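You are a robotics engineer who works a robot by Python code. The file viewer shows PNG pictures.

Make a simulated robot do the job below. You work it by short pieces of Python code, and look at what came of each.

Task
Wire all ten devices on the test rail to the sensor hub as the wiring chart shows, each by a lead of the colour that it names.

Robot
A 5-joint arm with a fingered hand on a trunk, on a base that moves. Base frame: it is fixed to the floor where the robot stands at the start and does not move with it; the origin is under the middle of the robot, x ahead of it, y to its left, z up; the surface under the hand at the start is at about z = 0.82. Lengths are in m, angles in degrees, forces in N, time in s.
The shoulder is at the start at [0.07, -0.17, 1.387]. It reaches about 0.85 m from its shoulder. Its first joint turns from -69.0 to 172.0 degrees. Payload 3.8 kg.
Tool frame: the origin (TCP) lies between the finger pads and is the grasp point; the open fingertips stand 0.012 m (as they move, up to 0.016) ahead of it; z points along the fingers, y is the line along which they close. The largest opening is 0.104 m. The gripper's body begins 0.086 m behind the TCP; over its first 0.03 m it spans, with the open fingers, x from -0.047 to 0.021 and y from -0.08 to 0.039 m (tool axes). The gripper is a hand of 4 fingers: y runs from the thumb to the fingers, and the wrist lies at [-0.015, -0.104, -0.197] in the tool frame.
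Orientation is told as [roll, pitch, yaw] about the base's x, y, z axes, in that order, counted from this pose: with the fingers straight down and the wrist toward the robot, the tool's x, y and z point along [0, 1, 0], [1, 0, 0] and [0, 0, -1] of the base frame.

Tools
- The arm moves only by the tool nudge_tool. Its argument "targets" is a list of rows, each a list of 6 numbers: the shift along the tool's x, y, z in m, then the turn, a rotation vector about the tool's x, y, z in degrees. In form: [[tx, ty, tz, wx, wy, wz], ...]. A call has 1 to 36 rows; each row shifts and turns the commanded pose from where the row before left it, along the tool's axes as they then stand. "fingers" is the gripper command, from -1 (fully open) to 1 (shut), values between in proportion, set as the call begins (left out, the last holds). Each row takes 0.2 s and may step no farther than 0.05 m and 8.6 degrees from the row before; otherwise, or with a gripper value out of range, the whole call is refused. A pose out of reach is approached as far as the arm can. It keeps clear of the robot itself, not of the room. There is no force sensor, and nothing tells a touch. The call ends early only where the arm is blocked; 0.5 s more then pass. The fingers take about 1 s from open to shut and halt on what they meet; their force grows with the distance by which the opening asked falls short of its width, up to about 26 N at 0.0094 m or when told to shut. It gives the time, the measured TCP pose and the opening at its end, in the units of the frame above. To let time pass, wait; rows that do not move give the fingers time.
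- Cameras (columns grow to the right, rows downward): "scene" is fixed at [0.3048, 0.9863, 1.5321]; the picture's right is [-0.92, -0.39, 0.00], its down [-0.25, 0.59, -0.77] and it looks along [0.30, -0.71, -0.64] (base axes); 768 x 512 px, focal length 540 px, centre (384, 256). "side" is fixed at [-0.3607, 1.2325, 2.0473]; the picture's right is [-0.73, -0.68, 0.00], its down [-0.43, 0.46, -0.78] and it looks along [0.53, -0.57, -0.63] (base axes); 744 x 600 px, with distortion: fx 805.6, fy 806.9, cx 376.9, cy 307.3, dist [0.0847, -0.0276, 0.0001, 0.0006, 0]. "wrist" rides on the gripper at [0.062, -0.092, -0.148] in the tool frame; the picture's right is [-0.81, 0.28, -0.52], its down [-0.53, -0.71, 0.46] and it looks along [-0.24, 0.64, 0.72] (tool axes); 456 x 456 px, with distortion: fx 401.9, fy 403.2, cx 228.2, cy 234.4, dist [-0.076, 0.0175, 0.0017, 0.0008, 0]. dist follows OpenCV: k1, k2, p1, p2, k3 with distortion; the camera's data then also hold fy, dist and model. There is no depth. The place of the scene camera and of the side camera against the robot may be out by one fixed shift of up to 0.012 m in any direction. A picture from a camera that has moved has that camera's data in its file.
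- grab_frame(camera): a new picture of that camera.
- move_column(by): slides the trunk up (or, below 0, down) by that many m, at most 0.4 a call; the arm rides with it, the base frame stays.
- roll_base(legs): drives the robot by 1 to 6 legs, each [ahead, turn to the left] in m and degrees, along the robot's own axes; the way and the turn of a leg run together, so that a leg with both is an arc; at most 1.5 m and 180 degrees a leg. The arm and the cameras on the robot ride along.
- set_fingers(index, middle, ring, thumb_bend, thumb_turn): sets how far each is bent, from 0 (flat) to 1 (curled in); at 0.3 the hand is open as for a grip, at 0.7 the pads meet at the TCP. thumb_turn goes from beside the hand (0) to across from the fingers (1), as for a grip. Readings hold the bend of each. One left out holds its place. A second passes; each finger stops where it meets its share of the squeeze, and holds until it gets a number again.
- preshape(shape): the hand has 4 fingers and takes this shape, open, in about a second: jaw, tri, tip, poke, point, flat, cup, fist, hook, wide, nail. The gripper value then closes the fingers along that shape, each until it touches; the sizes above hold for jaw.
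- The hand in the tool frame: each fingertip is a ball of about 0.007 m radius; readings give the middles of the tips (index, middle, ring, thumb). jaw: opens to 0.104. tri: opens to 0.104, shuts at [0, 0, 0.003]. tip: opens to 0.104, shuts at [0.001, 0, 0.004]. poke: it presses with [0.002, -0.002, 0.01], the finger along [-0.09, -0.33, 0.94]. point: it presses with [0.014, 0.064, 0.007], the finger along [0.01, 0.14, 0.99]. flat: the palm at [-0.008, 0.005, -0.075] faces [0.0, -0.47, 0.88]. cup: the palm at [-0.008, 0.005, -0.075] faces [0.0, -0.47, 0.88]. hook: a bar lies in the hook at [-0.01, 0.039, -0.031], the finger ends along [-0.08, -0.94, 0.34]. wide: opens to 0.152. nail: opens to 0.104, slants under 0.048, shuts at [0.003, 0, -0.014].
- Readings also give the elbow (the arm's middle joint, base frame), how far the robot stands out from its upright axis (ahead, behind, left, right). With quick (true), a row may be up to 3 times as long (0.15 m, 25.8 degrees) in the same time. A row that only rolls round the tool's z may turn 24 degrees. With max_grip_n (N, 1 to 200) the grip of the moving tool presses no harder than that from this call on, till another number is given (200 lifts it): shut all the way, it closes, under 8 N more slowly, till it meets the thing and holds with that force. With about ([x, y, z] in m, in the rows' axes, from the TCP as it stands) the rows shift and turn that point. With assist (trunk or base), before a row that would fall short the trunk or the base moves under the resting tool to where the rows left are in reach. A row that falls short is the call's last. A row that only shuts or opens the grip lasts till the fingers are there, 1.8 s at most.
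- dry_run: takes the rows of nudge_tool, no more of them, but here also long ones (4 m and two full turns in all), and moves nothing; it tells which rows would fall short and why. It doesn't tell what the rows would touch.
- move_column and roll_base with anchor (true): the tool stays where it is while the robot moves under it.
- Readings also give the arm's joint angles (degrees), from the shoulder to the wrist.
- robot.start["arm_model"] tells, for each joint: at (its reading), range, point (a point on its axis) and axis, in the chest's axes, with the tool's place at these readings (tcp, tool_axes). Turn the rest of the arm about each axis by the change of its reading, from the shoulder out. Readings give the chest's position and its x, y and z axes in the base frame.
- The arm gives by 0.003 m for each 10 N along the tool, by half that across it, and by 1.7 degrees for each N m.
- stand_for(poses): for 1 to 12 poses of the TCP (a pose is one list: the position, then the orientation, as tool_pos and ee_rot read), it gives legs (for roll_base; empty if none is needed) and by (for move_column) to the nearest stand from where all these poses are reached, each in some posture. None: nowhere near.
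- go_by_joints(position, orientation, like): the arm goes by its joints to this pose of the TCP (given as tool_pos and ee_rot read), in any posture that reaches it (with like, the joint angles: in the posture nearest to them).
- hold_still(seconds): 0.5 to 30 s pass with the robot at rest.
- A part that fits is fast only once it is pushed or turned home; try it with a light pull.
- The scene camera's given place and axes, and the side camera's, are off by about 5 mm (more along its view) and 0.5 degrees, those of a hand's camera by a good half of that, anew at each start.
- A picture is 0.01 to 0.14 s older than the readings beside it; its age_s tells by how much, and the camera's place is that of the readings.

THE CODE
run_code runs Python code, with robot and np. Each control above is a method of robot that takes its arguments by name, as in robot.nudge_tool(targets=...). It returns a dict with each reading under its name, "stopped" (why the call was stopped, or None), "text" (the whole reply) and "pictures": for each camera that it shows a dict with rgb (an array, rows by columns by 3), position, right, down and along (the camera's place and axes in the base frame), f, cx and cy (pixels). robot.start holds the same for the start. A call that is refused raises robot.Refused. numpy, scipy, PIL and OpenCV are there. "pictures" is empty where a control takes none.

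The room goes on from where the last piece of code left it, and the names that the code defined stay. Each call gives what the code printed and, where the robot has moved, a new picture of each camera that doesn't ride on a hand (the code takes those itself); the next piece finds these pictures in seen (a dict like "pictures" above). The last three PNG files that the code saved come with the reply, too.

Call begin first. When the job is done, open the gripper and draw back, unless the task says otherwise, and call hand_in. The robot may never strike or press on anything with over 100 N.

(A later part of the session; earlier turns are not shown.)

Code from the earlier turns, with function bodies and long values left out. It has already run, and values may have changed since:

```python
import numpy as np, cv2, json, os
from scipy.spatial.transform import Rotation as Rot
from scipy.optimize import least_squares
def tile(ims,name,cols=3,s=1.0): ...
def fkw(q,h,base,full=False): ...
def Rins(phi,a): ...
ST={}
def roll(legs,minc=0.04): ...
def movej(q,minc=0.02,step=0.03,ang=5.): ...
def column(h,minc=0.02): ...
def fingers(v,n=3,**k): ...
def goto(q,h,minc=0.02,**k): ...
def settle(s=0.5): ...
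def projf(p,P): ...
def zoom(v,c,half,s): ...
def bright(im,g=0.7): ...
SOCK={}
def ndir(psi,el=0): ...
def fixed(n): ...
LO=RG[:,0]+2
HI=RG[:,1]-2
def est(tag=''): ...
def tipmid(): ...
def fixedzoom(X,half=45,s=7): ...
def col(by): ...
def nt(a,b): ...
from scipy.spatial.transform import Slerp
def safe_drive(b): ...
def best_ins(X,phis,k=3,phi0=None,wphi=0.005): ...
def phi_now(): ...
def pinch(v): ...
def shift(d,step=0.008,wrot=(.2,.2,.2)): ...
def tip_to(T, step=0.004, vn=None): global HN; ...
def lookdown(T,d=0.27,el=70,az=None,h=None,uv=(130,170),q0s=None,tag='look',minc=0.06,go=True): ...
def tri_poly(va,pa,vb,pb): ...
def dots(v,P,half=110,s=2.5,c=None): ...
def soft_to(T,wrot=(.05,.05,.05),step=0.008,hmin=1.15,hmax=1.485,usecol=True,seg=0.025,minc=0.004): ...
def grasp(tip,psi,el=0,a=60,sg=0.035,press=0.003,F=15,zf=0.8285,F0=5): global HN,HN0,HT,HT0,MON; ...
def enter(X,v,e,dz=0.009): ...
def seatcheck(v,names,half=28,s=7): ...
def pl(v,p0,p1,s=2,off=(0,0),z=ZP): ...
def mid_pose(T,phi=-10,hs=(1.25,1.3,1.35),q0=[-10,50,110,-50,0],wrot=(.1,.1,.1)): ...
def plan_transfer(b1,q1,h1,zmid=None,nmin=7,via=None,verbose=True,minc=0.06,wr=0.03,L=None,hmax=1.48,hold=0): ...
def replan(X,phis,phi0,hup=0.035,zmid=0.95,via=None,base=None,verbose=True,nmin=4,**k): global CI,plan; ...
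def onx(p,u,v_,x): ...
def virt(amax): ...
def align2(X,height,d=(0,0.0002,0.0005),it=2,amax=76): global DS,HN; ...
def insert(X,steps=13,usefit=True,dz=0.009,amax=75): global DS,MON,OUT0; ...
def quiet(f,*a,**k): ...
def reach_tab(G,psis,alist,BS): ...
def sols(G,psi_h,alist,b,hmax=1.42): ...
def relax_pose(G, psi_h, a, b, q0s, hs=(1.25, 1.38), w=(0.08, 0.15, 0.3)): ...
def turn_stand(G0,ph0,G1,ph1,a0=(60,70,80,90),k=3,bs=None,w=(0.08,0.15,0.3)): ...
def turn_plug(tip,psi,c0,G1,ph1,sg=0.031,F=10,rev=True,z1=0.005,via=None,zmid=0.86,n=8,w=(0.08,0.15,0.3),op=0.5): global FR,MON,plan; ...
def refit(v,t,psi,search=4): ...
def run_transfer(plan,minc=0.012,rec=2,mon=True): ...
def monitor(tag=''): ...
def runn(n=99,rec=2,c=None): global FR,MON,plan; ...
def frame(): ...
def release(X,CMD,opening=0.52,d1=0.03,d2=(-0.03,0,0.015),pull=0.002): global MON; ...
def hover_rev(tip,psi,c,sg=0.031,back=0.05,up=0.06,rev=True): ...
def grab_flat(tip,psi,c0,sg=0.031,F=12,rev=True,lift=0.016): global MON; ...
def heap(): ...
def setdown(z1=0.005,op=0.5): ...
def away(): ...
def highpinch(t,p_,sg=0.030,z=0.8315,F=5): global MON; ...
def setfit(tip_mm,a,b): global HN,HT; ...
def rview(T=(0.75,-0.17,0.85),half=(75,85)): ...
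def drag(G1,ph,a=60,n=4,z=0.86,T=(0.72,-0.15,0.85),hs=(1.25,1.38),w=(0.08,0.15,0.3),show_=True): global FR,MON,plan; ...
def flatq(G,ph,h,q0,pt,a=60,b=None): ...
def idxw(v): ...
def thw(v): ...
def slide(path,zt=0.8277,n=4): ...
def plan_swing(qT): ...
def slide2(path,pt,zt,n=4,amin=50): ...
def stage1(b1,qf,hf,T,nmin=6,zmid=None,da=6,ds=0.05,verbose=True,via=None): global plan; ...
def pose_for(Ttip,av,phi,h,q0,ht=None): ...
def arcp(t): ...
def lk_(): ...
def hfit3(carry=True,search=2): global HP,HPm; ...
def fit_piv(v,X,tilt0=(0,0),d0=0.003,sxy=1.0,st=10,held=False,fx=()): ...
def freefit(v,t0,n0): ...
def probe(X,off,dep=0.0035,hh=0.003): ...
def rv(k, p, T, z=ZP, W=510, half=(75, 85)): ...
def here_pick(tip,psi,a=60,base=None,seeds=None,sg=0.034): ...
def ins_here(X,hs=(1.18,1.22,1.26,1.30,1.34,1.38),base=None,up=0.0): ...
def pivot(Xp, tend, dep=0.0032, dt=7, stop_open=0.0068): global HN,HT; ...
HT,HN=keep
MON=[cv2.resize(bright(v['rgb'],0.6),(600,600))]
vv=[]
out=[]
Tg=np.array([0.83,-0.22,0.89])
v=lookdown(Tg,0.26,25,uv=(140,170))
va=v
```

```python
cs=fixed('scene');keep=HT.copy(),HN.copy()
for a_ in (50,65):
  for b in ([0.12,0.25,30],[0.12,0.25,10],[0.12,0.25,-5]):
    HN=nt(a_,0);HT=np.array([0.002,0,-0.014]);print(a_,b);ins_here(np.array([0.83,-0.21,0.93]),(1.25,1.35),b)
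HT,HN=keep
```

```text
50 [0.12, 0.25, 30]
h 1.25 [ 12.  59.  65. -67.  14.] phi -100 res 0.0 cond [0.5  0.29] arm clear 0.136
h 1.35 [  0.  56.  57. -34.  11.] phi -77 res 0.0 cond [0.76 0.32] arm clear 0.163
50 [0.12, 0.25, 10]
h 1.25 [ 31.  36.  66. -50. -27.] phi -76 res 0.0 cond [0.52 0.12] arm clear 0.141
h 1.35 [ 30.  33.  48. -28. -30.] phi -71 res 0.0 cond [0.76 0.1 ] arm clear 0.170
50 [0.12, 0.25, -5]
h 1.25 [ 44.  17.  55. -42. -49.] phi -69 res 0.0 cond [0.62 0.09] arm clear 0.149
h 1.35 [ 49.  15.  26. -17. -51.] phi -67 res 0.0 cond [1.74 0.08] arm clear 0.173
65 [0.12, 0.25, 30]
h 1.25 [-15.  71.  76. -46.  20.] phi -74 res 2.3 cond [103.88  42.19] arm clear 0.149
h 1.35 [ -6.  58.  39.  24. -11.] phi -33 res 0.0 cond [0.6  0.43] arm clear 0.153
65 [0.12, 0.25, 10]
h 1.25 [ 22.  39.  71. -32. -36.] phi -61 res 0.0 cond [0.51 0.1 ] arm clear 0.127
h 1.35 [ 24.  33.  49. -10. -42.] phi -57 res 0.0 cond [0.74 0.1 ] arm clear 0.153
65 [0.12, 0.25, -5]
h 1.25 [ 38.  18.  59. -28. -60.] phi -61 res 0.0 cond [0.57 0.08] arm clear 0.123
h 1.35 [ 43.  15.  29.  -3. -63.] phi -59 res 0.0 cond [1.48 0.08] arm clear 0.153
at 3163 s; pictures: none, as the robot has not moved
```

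```python
HN=nt(55,0);HT=np.array([0.002,0,-0.014]);cs_=best_ins(np.array([0.835,-0.21,0.935]),(-20,-10,0,10),k=8,phi0=-5)
for c in cs_[:4]:
    for P_ in ([0.75,-0.22,0.94],[0.62,-0.25,0.93],[0.55,-0.28,0.95]): print(P_,end=' ');ins_here(np.array(P_),(c['h']+0.03,),c['base'])
```

```text
{'score': np.float64(1.0), 'base': array([ 0.08, -0.25, 50.  ]), 'h': np.float64(1.376), 'q': array([  0.1  ,  41.668,  77.034, -25.004, -18.727]), 'k': np.float64(0.476), 'kr': np.float64(0.149), 'cl': np.float64(0.159), 'phi': np.int64(-20), 'tot': np.float64(0.311)}
{'score': np.float64(1.0), 'base': array([ 0.08, -0.3 , 50.  ]), 'h': np.float64(1.357), 'q': array([  6.495,  36.91 ,  78.578, -31.504, -24.97 ]), 'k': np.float64(0.454), 'kr': np.float64(0.12), 'cl': np.float64(0.15), 'phi': np.int64(-20), 'tot': np.float64(0.283)}
{'score': np.float64(1.0), 'base': array([ 0.08, -0.4 , 60.  ]), 'h': np.float64(1.284), 'q': array([  7.659,  44.559,  86.974, -47.276, -15.667]), 'k': np.float64(0.454), 'kr': np.float64(0.152), 'cl': np.float64(0.108), 'phi': np.int64(-20), 'tot': np.float64(0.268)}
{'score': np.float64(1.0), 'base': array([ 0.04, -0.45, 60.  ]), 'h': np.float64(1.272), 'q': array([ 23.123,  37.689,  71.726, -43.73 , -27.901]), 'k': np.float64(0.496), 'kr': np.float64(0.115), 'cl': np.float64(0.097), 'phi': np.int64(-20), 'tot': np.float64(0.265)}
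{'score': np.float64(1.0), 'base': array([ 0.08, -0.5 , 70.  ]), 'h': np.float64(1.247), 'q': array([ 12.022,  48.766,  83.76 , -54.223, -11.303]), 'k': np.float64(0.473), 'kr': np.float64(0.165), 'cl': np.float64(0.095), 'phi': np.int64(-20), 'tot': np.float64(0.254)}
{'score': np.float64(1.0), 'base': array([ 0.04, -0.4 , 50.  ]), 'h': np.float64(1.295), 'q': array([ 27.   ,  28.079,  68.631, -38.958, -38.984]), 'k': np.float64(0.494), 'kr': np.float64(0.098), 'cl': np.float64(0.102), 'phi': np.int64(-20), 'tot': np.float64(0.254)}
{'score': np.float64(0.953), 'base': array([ 0.04, -0.4 , 60.  ]), 'h': np.float64(1.321), 'q': array([ 14.517,  41.019,  70.21 , -35.551, -21.514]), 'k': np.float64(0.524), 'kr': np.float64(0.125), 'cl': np.float64(0.14), 'phi': np.int64(-20), 'tot': np.float64(0.247)}
{'score': np.float64(0.993), 'base': array([ 0.12, -0.65, 80.  ]), 'h': np.float64(1.244), 'q': array([ 20.034,  45.784,  74.5  , -50.407, -17.896]), 'k': np.float64(0.504), 'kr': np.float64(0.14), 'cl': np.float64(0.092), 'phi': np.int64(-10), 'tot': np.float64(0.238)}
[0.75, -0.22, 0.94] h 1.41 [-18.  46.  88. -12. -17.] phi -4 res 0.0 cond [0.5  0.26] arm clear 0.171
[0.62, -0.25, 0.93] h 1.41 [-41.  55.  94.  16. -23.] phi 26 res 0.0 cond [0.68 0.46] arm clear 0.131
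[0.55, -0.28, 0.95] h 1.41 [-46.  56. 126. -48.   0.] phi -26 res 13.6 cond [10.22  4.84] arm clear 0.233
[0.75, -0.22, 0.94] h 1.39 [-10.  39.  92. -25. -23.] phi -9 res 0.0 cond [0.42 0.15] arm clear 0.163
[0.62, -0.25, 0.93] h 1.39 [-36.  49. 105.  -3. -23.] phi 18 res 0.0 cond [0.83 0.49] arm clear 0.134
[0.55, -0.28, 0.95] h 1.39 [-51.  66. 104.  24. -27.] phi 47 res 0.0 cond [0.94 0.68] arm clear 0.149
[0.75, -0.22, 0.94] h 1.31 [-11.  50. 102. -39.  -9.] phi -5 res 0.0 cond [0.68 0.28] arm clear 0.147
[0.62, -0.25, 0.93] h 1.31 [-32.  59. 124. -44.  -2.] phi 2 res 4.9 cond [10.13  4.84] arm clear 0.170
[0.55, -0.28, 0.95] h 1.31 [-36.  56. 139. -65.   0.] phi -10 res 8.0 cond [16.2   5.32] arm clear 0.198
[0.75, -0.22, 0.94] h 1.30 [  6.  39.  92. -46. -22.] phi -12 res 0.0 cond [0.42 0.13] arm clear 0.104
[0.62, -0.25, 0.93] h 1.30 [-20.  49. 115. -36. -14.] phi 8 res 0.0 cond [1.07 0.45] arm clear 0.137
[0.55, -0.28, 0.95] h 1.30 [-30.  57. 131. -50.  -6.] phi 5 res 3.9 cond [11.31  4.78] arm clear 0.174
at 3163 s; pictures: none, as the robot has not moved
```

```python
c=cs_[0];goto([-30,60,110,-20,30],1.46,0.03);safe_drive(c['base']);fingers(0.45,3)
o=ins_here(np.array([0.77,-0.205,0.96]),(1.42,))[0];goto(o['q'],1.42,0.03);settle();vb=est();print(ST['base'],vb['position'])
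tile([cv2.resize(bright(vb['rgb'],0.55),(912,912),interpolation=cv2.INTER_CUBIC),cv2.resize(bright(va['rgb'],0.55)[:300,:300],(900,900),interpolation=cv2.INTER_CUBIC)],'b.png',2,0.75)
```

```text
h 1.42 [ -9.  40.  86. -21. -21.] phi -11 res 0.0 cond [0.43 0.16] arm clear 0.184
[ 0.0794 -0.2581 49.4528] [ 0.6135 -0.2721  0.9874]
at 3182 s; pictures: scene, side, b.png
```

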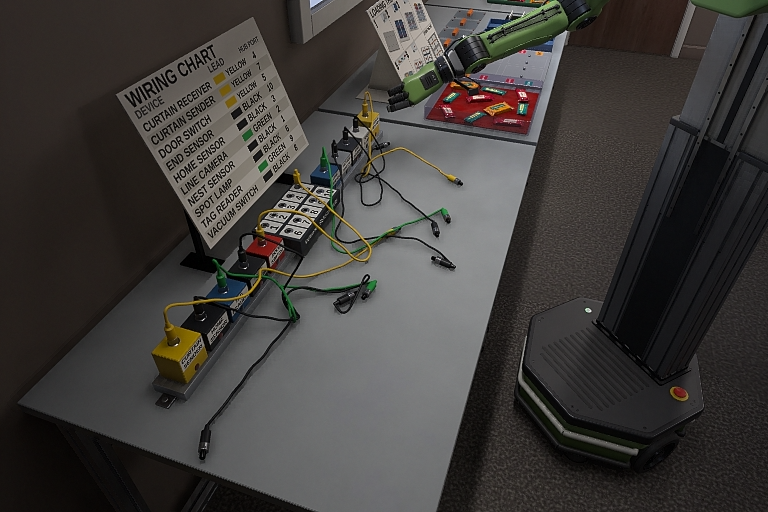

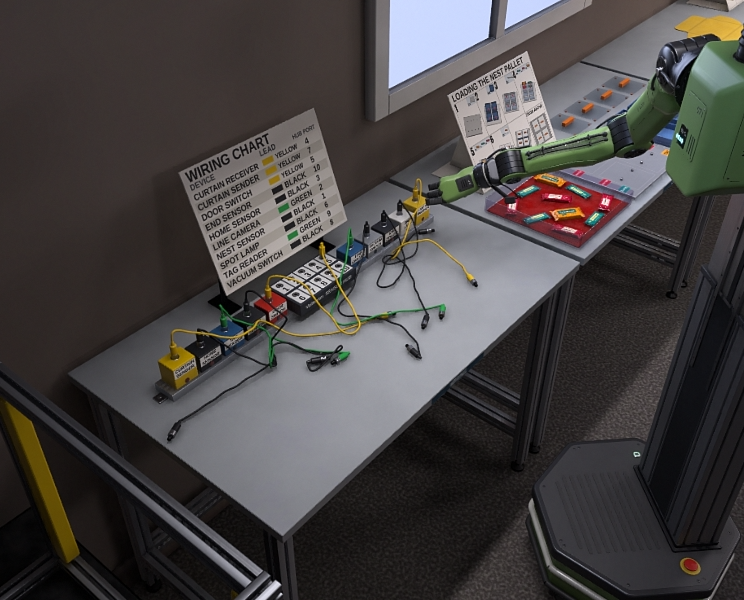

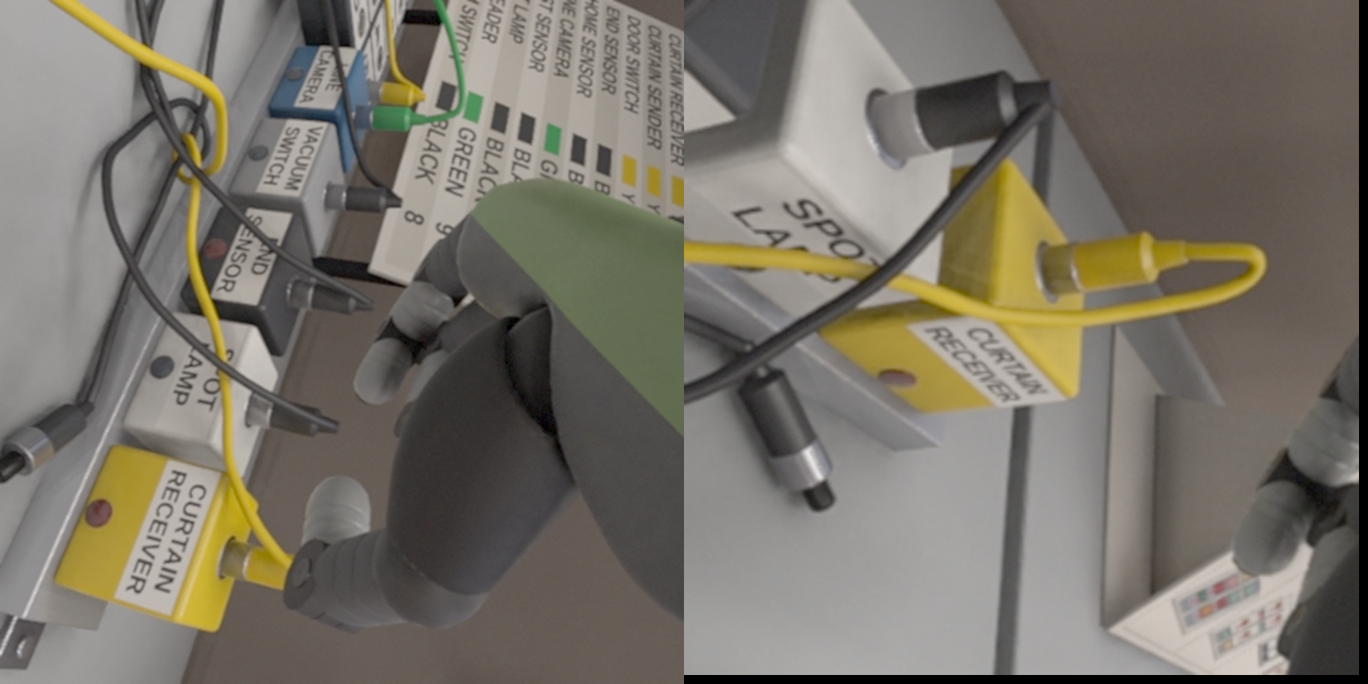

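```python
pa=(np.array([(1180,304),(1130,313),(1080,318),(1030,316),(980,308),(930,292),(880,275),(800,258),(700,253)])-[684,0])/2.25
pb=np.array([(330,600),(290,563),(265,538),(245,505),(232,470),(228,420),(226,370),(215,325),(200,285),(192,240),(195,190)])/1.5
PY=tri_poly(va,pa,vb,pb)
pa=(np.array([(1040,105),(990,165),(930,232),(870,285),(800,330),(700,390)])-[684,0])/2.25
pb=np.array([(338,428),(290,408),(230,372),(170,320),(130,262),(108,200),(110,155)])/1.5
PB=tri_poly(va,pa,vb,pb)
```

```text
[220. 135.] [ 0.8528 -0.2344  0.9394] 0.1 14
[198. 139.] [ 0.8477 -0.2283  0.9266] 0.1 39
[176. 141.] [ 0.8432 -0.221   0.9149] 0.1 70
[154. 140.] [ 0.8389 -0.211   0.9049] 0.0 100
[132. 137.] [ 0.8342 -0.1982  0.8971] 0.1 129
[109. 130.] [ 0.8308 -0.1845  0.8914] 0.1 151
[ 87. 122.] [ 0.8272 -0.1711  0.8866] 0.0 171
[ 52. 115.] [ 0.8219 -0.155   0.8782] 0.1 198
[  7. 112.] [ 0.814  -0.1395  0.8676] 0.1 229
[158.  47.] [ 0.862  -0.1644  0.9259] 0.1 5
[136.  73.] [ 0.8495 -0.1669  0.914 ] 0.1 23
[109. 103.] [ 0.8343 -0.168   0.9004] 0.1 43
[ 83. 127.] [ 0.8218 -0.1674  0.8873] 0.0 61
[ 52. 147.] [ 0.8098 -0.1636  0.8744] 0.1 77
[  7. 173.] [ 0.793  -0.1561  0.8584] 0.1 102
at 3182 s; pictures: none, as the robot has not moved
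```

```python
fingers(0.6,3);HT=tipmid();HN=nt(58,0);MON=[]
col(-0.025);tip_to([0.815,-0.226,0.935],0.006);v=est();MON.append(cv2.resize(dots(v,PY[:4]),(400,400)));print(phi_now(),pinch(v))
tip_to([0.8535,-0.229,0.926],0.003);v=est();MON.append(cv2.resize(dots(v,PY[:4]),(400,400)));print(phi_now(),pinch(v))
fingers(1.0,6,max_grip_n=6);settle();v=est();MON.append(cv2.resize(dots(v,PY[:4]),(400,400)));print(ST['r']['opening'])
tip_to([0.825,-0.235,0.93],0.003);v=est();MON.append(cv2.resize(bright(v['rgb'],0.55),(400,400)));print(ST['r']['opening']);tile(MON,'b.png',4)
```

```text
-12.237270175167106 [ 0.8145 -0.226   0.9341]
-17.562244461888294 [ 0.8537 -0.2297  0.9254]
0.0001
0.0001
at 3197 s; pictures: scene, side, b.png
```

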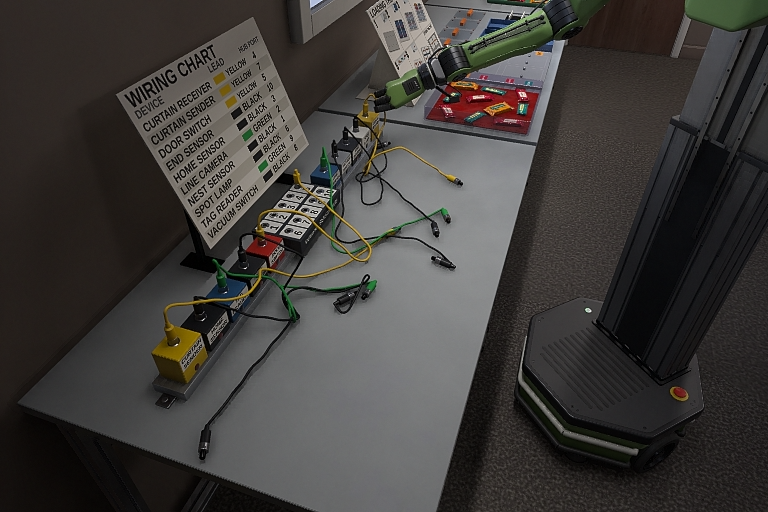

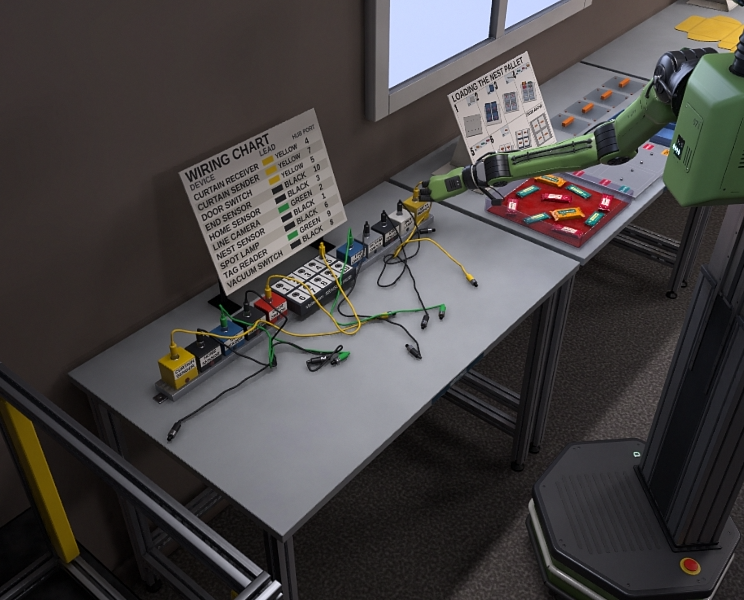

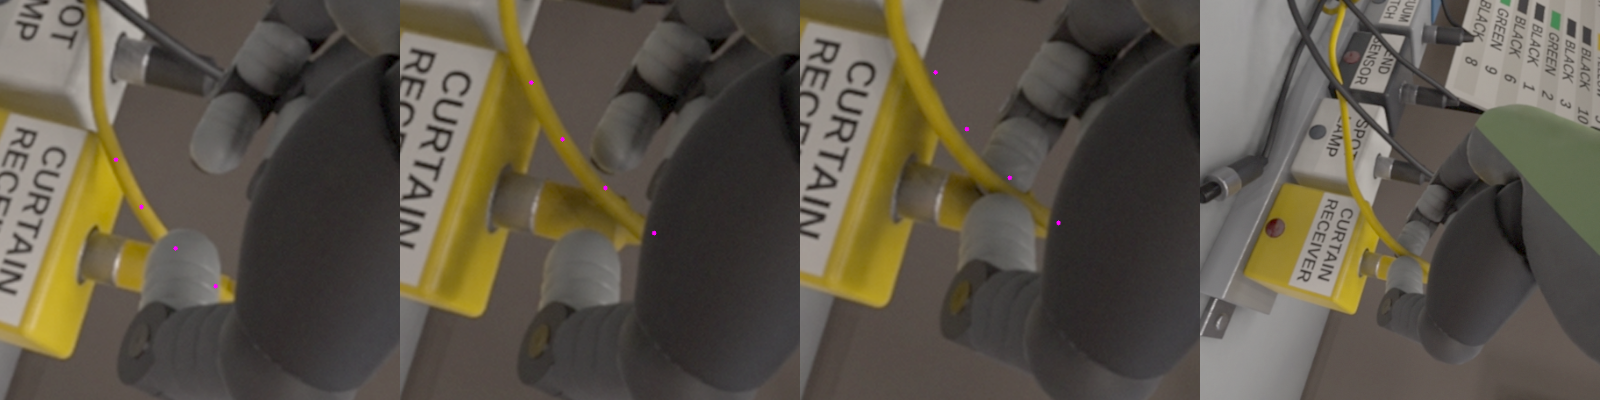

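```python
MON=[];tip_to([0.812,-0.262,0.935],0.003);tip_to([0.822,-0.245,0.928],0.003);v=est();MON.append(cv2.resize(bright(v['rgb'],0.55),(456,456)))
fingers(0.68,4);settle();v=est();MON.append(cv2.resize(dots(v,pinch(v)),(456,456)));v1_=v
tile(MON+[cv2.resize(x_,(456,456),interpolation=cv2.INTER_CUBIC) for x_ in fixedzoom(pinch(v),30)],'b.png',4,0.9)
```

```text
at 3205 s; pictures: scene, side, b.png
```

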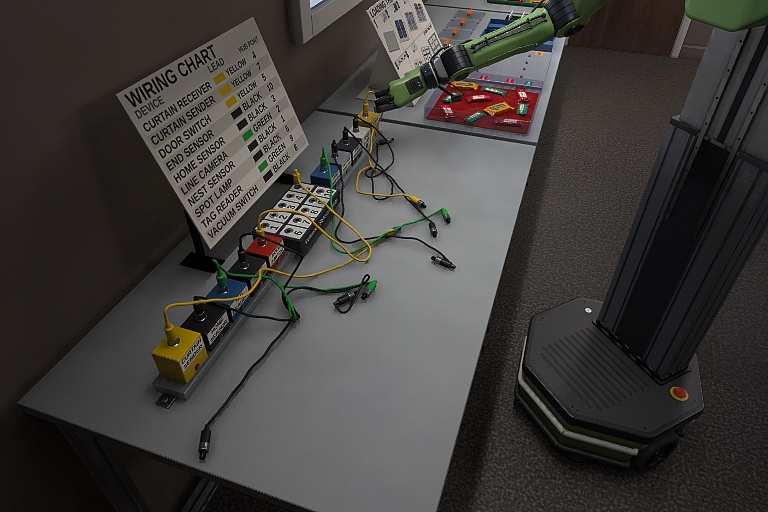

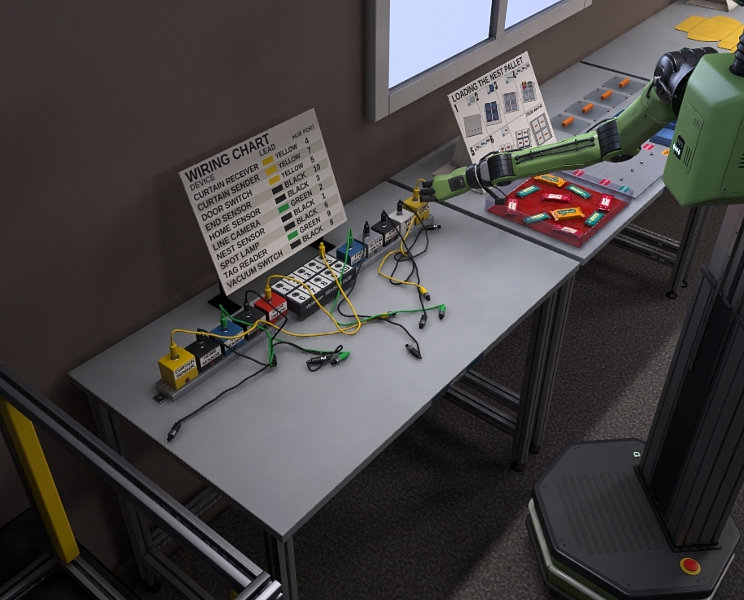

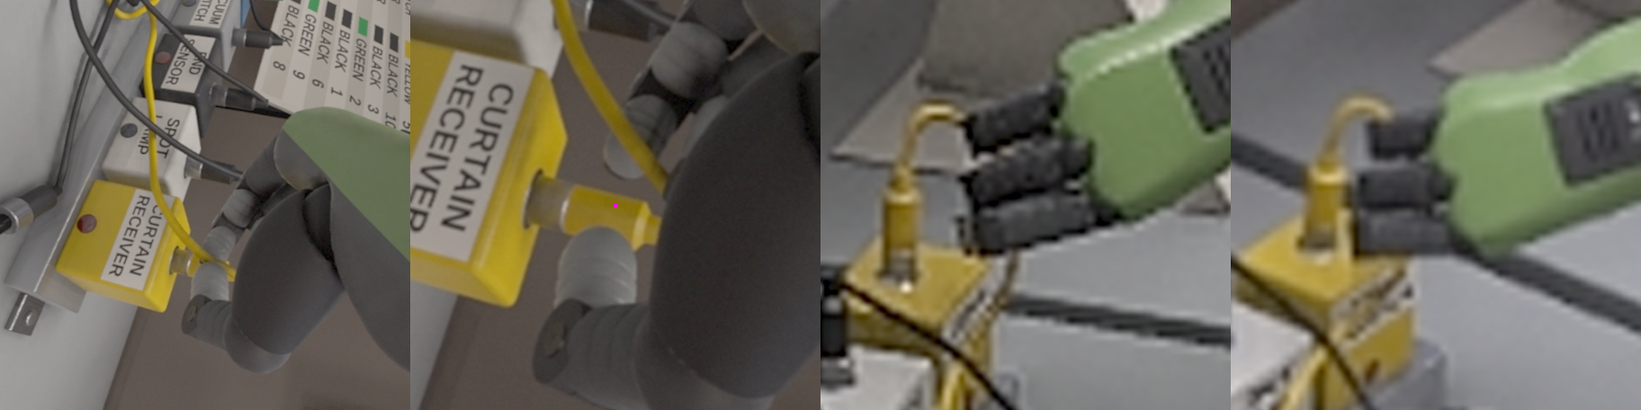

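```python
fingers(1.0,5,max_grip_n=8);settle();MON=[];T0_=(0.74,-0.13,0.86)
def rv1(T=T0_,h=(75,85),k=0,W=420):
    c=fixed(('scene','side')[k]);return cv2.resize(bright(zoom(c,projf(c,np.array(T))[0],h[k],4)[0],0.7),(W,W))
MON.append(rv1(k=1,W=540))
for P_ in ([0.79,-0.285,0.94],[0.76,-0.325,0.95]):
    v=soft_to(P_,step=0.005,usecol=False);MON.append(rv1(k=1,W=540));print(pinch(v),ST['r']['opening'],np.round(ST['q']))
tile(MON,'b.png',3)
```

```text
[ 0.7914 -0.2851  0.9399] 0.0 [-18.  52.  83. -13. -10.]
[ 0.764  -0.3216  0.9504] 0.0 [-32.  64.  92. -17.   4.]
at 3217 s; pictures: scene, side, b.png
```

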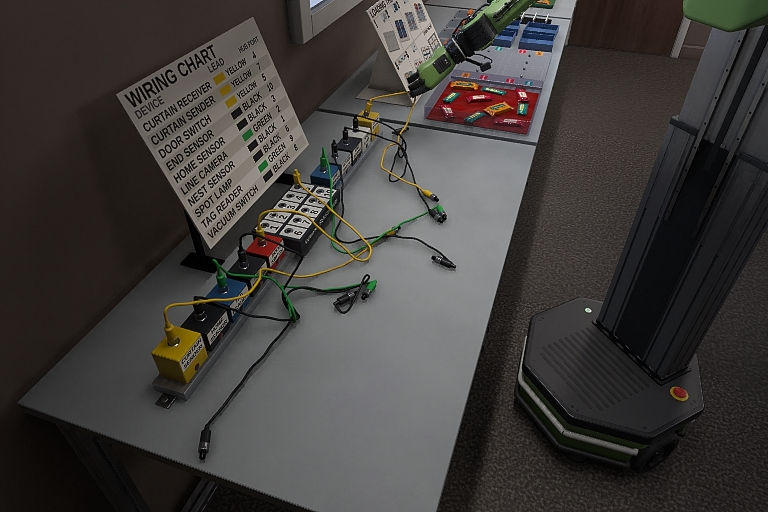

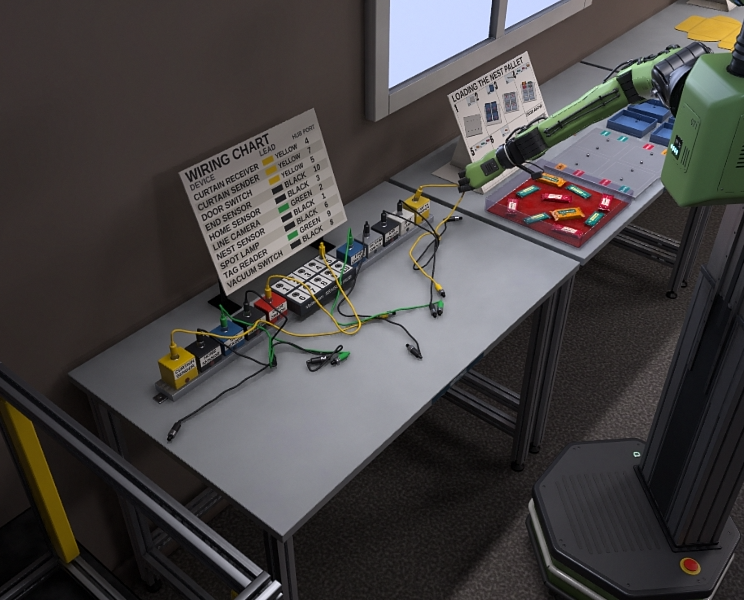

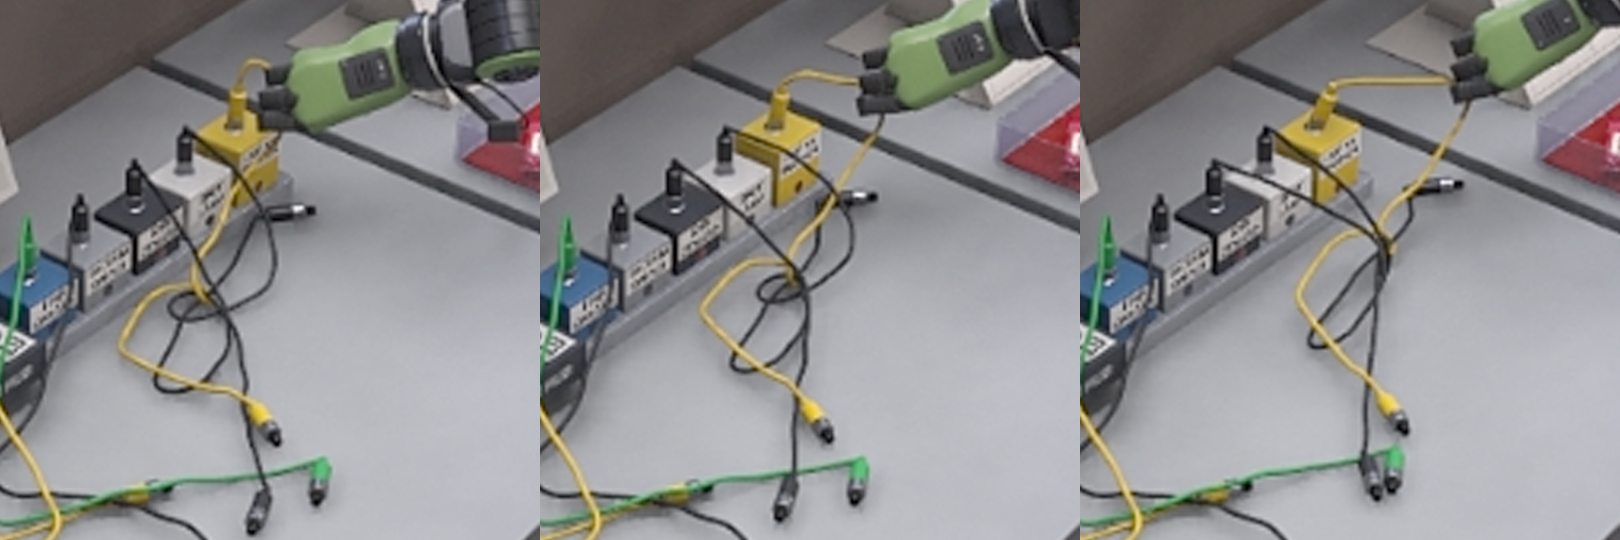

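```python
MON=[];RC=np.array([0.87,-0.232,0.945])
for P_ in ([0.785,-0.315,0.995],[0.815,-0.31,1.03],[0.85,-0.305,1.055]):
    print(np.linalg.norm(P_-RC));v=soft_to(P_,step=0.006,usecol=True);MON.append(rv1((0.77,-0.2,0.91),k=1,W=540));print(pinch(v),ST['r']['opening'],np.round(ST['q']),ST['h'])
tile(MON,'b.png',3)
```

```text
0.128895306353645
[ 0.7809 -0.3175  0.9937] 0.0 [-27.  61.  88. -15.   0.] 1.4368
0.12780453826057983
[ 0.8135 -0.3091  1.0287] 0.0 [-18.  55.  80. -12.  -6.] 1.4738
0.1335252785056073
[ 0.8497 -0.306   1.0559] 0.0 [-11.  54.  74. -10. -10.] 1.4833
at 3236 s; pictures: scene, side, b.png
```

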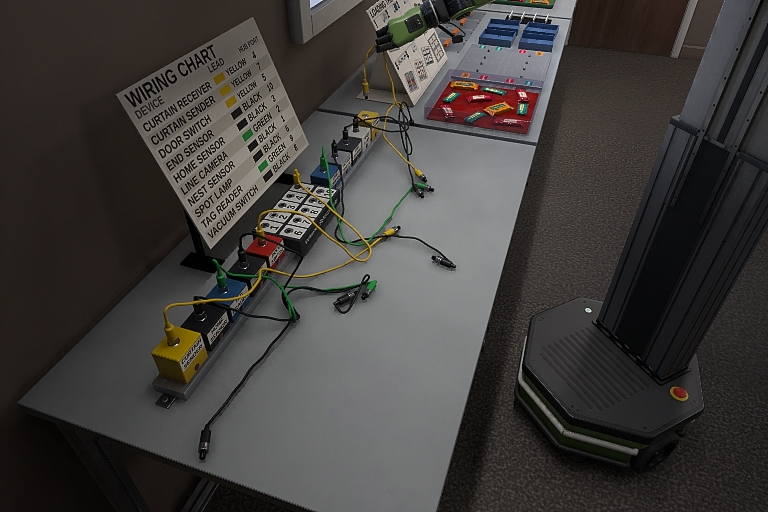

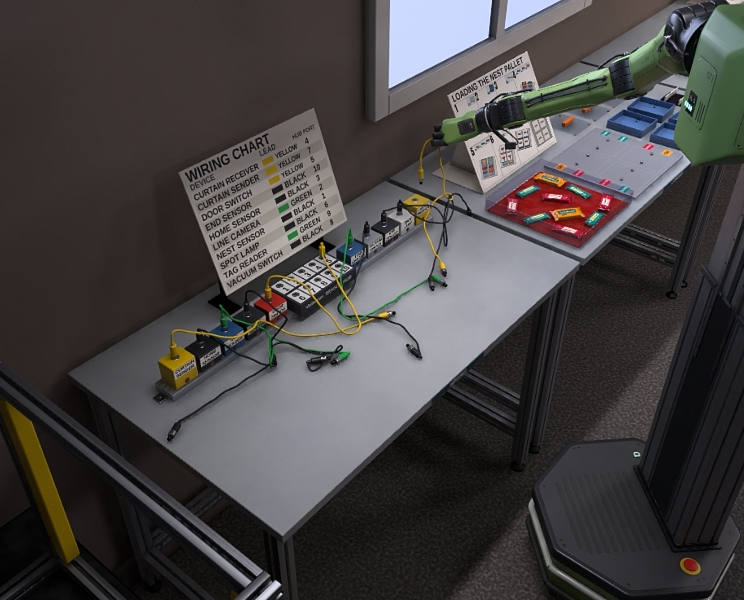

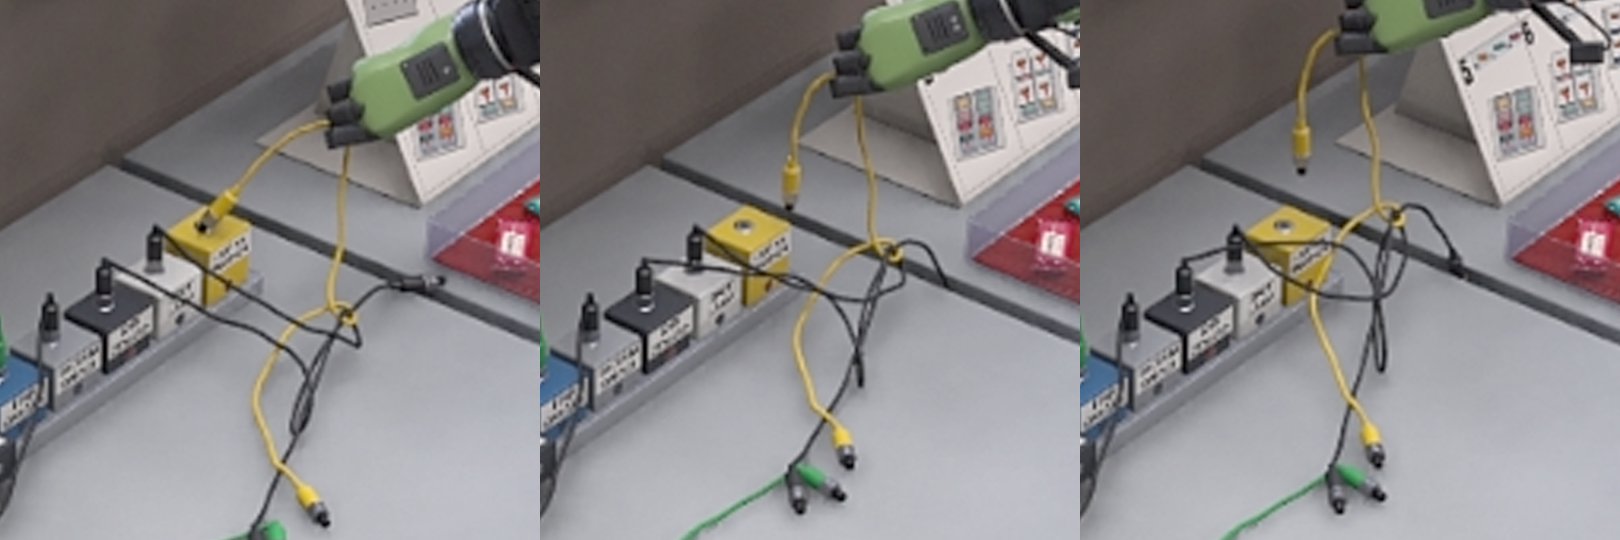

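```python
v=est();tile([cv2.resize(bright(v['rgb'],0.55),(800,800),interpolation=cv2.INTER_CUBIC)]+[cv2.resize(x_,(800,800),interpolation=cv2.INTER_CUBIC) for x_ in fixedzoom(np.array([0.79,-0.25,0.92]),40)],'b.png',3,0.7)
```

```text
at 3238 s; pictures: b.png
```

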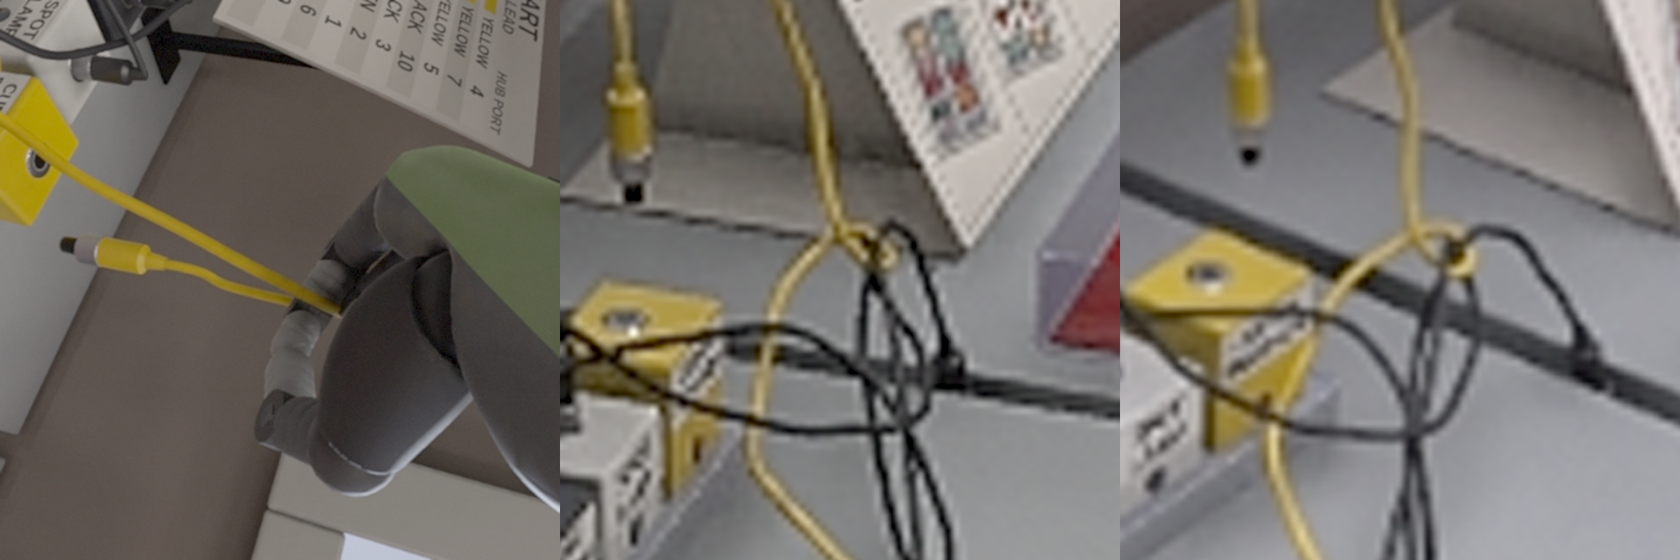

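```python
MON=[]
for P_ in ([0.78,-0.24,1.03],[0.71,-0.14,0.99],[0.66,-0.04,0.975]):
    v=soft_to(P_,step=0.008,usecol=True,wrot=(.03,.03,.03));MON.append(rv1((0.72,-0.12,0.88),k=1,W=540));print(pinch(v),np.round(ST['q']),ST['h'],round(phi_now()))
tile(MON,'b.png',3)
```

```text
[ 0.7809 -0.2387  1.03  ] [-16.  51.  89. -15. -11.] 1.4617 -6
[ 0.7086 -0.1399  0.9899] [-13.  37.  98. -19. -20.] 1.4195 4
[ 0.6604 -0.0396  0.9763] [ -5.  19.  99. -21. -32.] 1.406 9
at 3271 s; pictures: scene, side, b.png
```

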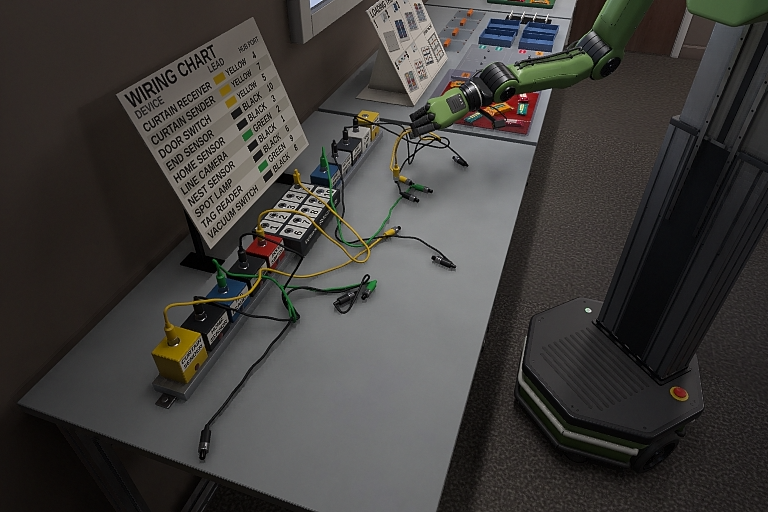

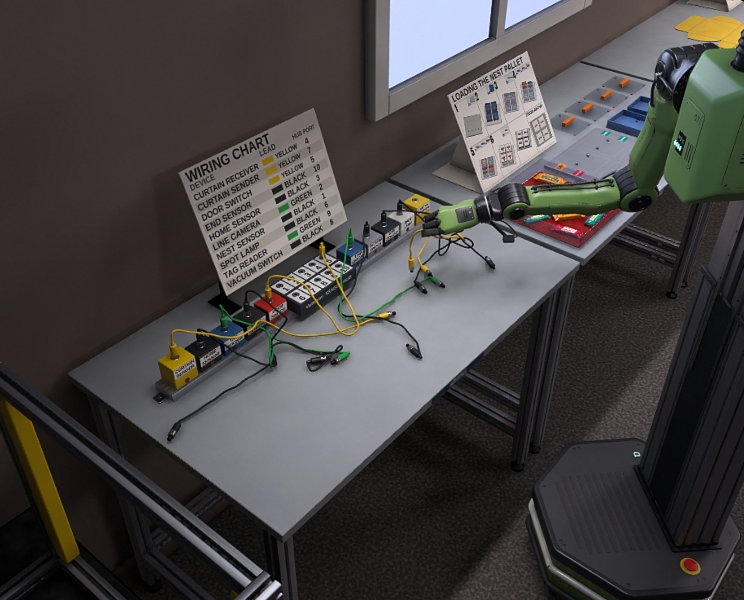

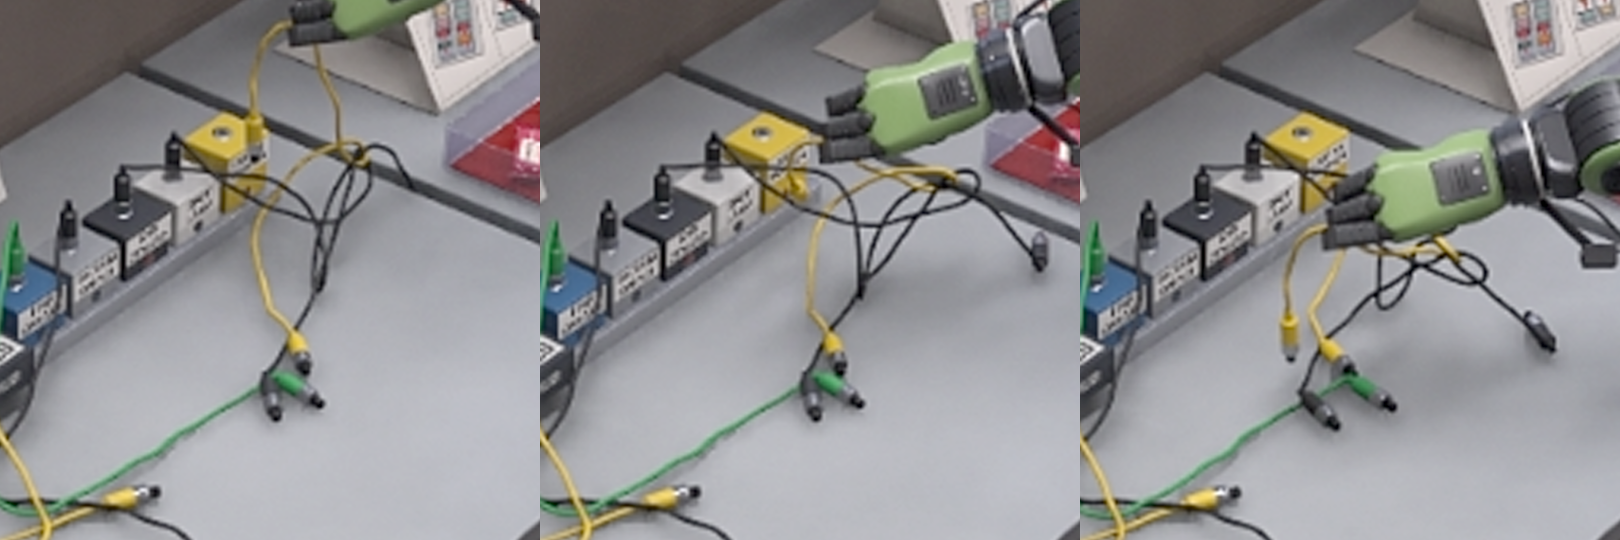

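```python
def ring_to(P_,phi,a=50,h=None,n=4,qmin=14):
    h=ST['h'] if h is None else h;q=ST['q'].copy();m=tipmid();P0,R0=fkw(q,ST['h'],ST['base']);G0=P0+R0@m;sl=Slerp([0,1],Rot.from_matrix([R0,Rins(phi,a)]));h0=ST['h']
    for i in range(1,n+1):
        hi=h0+(h-h0)*i/n;G=G0+(np.array(P_)-G0)*i/n;R=sl(i/n).as_matrix()
        def f(x):
            p,Rq=fkw(x,hi,ST['base']);return np.r_[(p+Rq@m-G)*300,0.05*Rot.from_matrix(R.T@Rq).as_rotvec(degrees=True),0.03*(x-q),0.5*max(0,qmin-x[1])]
        qn=least_squares(f,np.clip(q,LO+3.1,HI-3.1),bounds=(LO+3,HI-3),x_scale=10.).x
        if hi>ST['h']+0.003: column(hi)
        r=movej(qn,0.004,step=0.01,ang=4.);assert not r['stopped'],r['stopped']
        if hi<ST['h']-0.003: column(hi,0.004)
        q=qn
    settle();v=est();print(np.round(pinch(v),3),np.round(ST['q']),round(ST['h'],3),round(phi_now()),ST['r']['opening']);return v
MON=[]
for P_,ph in (([0.62,0.05,0.975],25),([0.585,0.13,0.975],35)):
    v=ring_to(P_,ph);MON.append(rv1((0.68,-0.04,0.87),k=1,W=540))
MON.append(rv1((0.68,-0.04,0.87),k=0,W=540));tile(MON,'b.png',3)
```

```text
[0.622 0.048 0.975] [ -0.   7.  90.  -8. -13.] 1.406 32 0.0
[0.619 0.088 0.981] [ 4.  6. 81. -4. 51.] 1.406 79 0.0
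at 3285 s; pictures: scene, side, b.png
```

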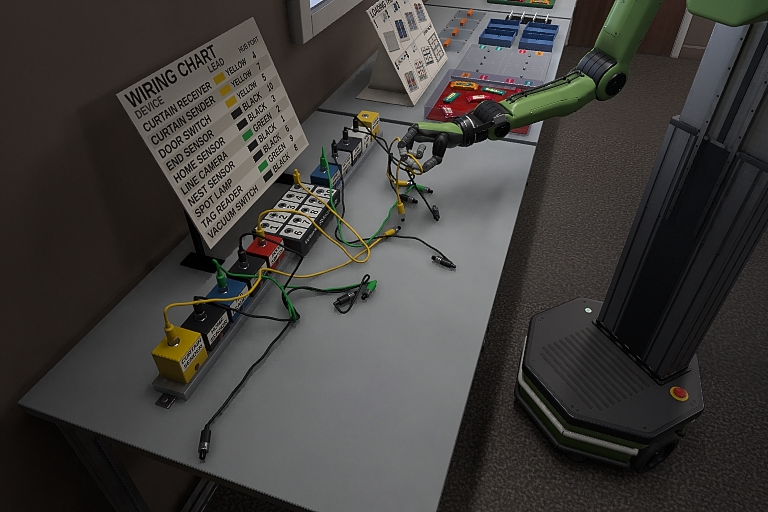

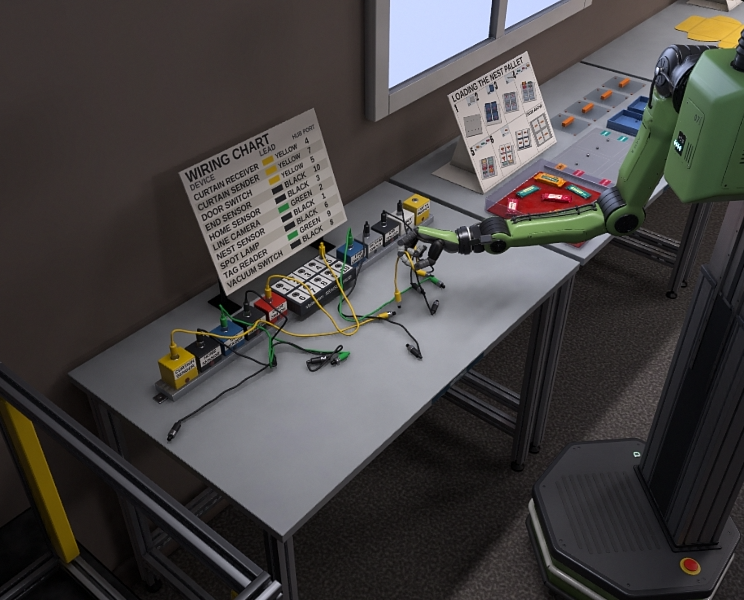

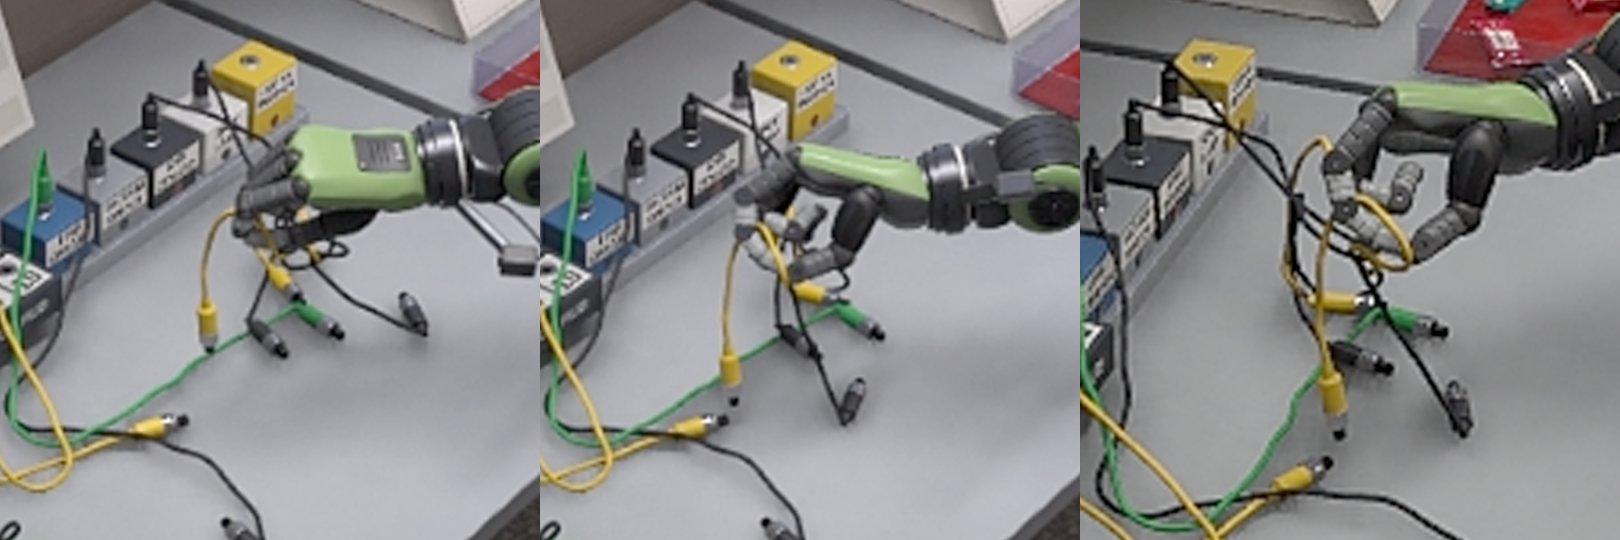

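```python
MON=[]
for k in range(3):
    r=roll([[0,5.]]);settle();v=est();print(np.round(pinch(v),3),r['stopped']);MON.append(rv1((0.66,0.0,0.87),k=0,W=540))
tile(MON,'b.png',3)
```

```text
[0.587 0.133 0.98 ] None
[0.549 0.177 0.981] None
[0.509 0.217 0.982] None
at 3294 s; pictures: scene, side, b.png
```

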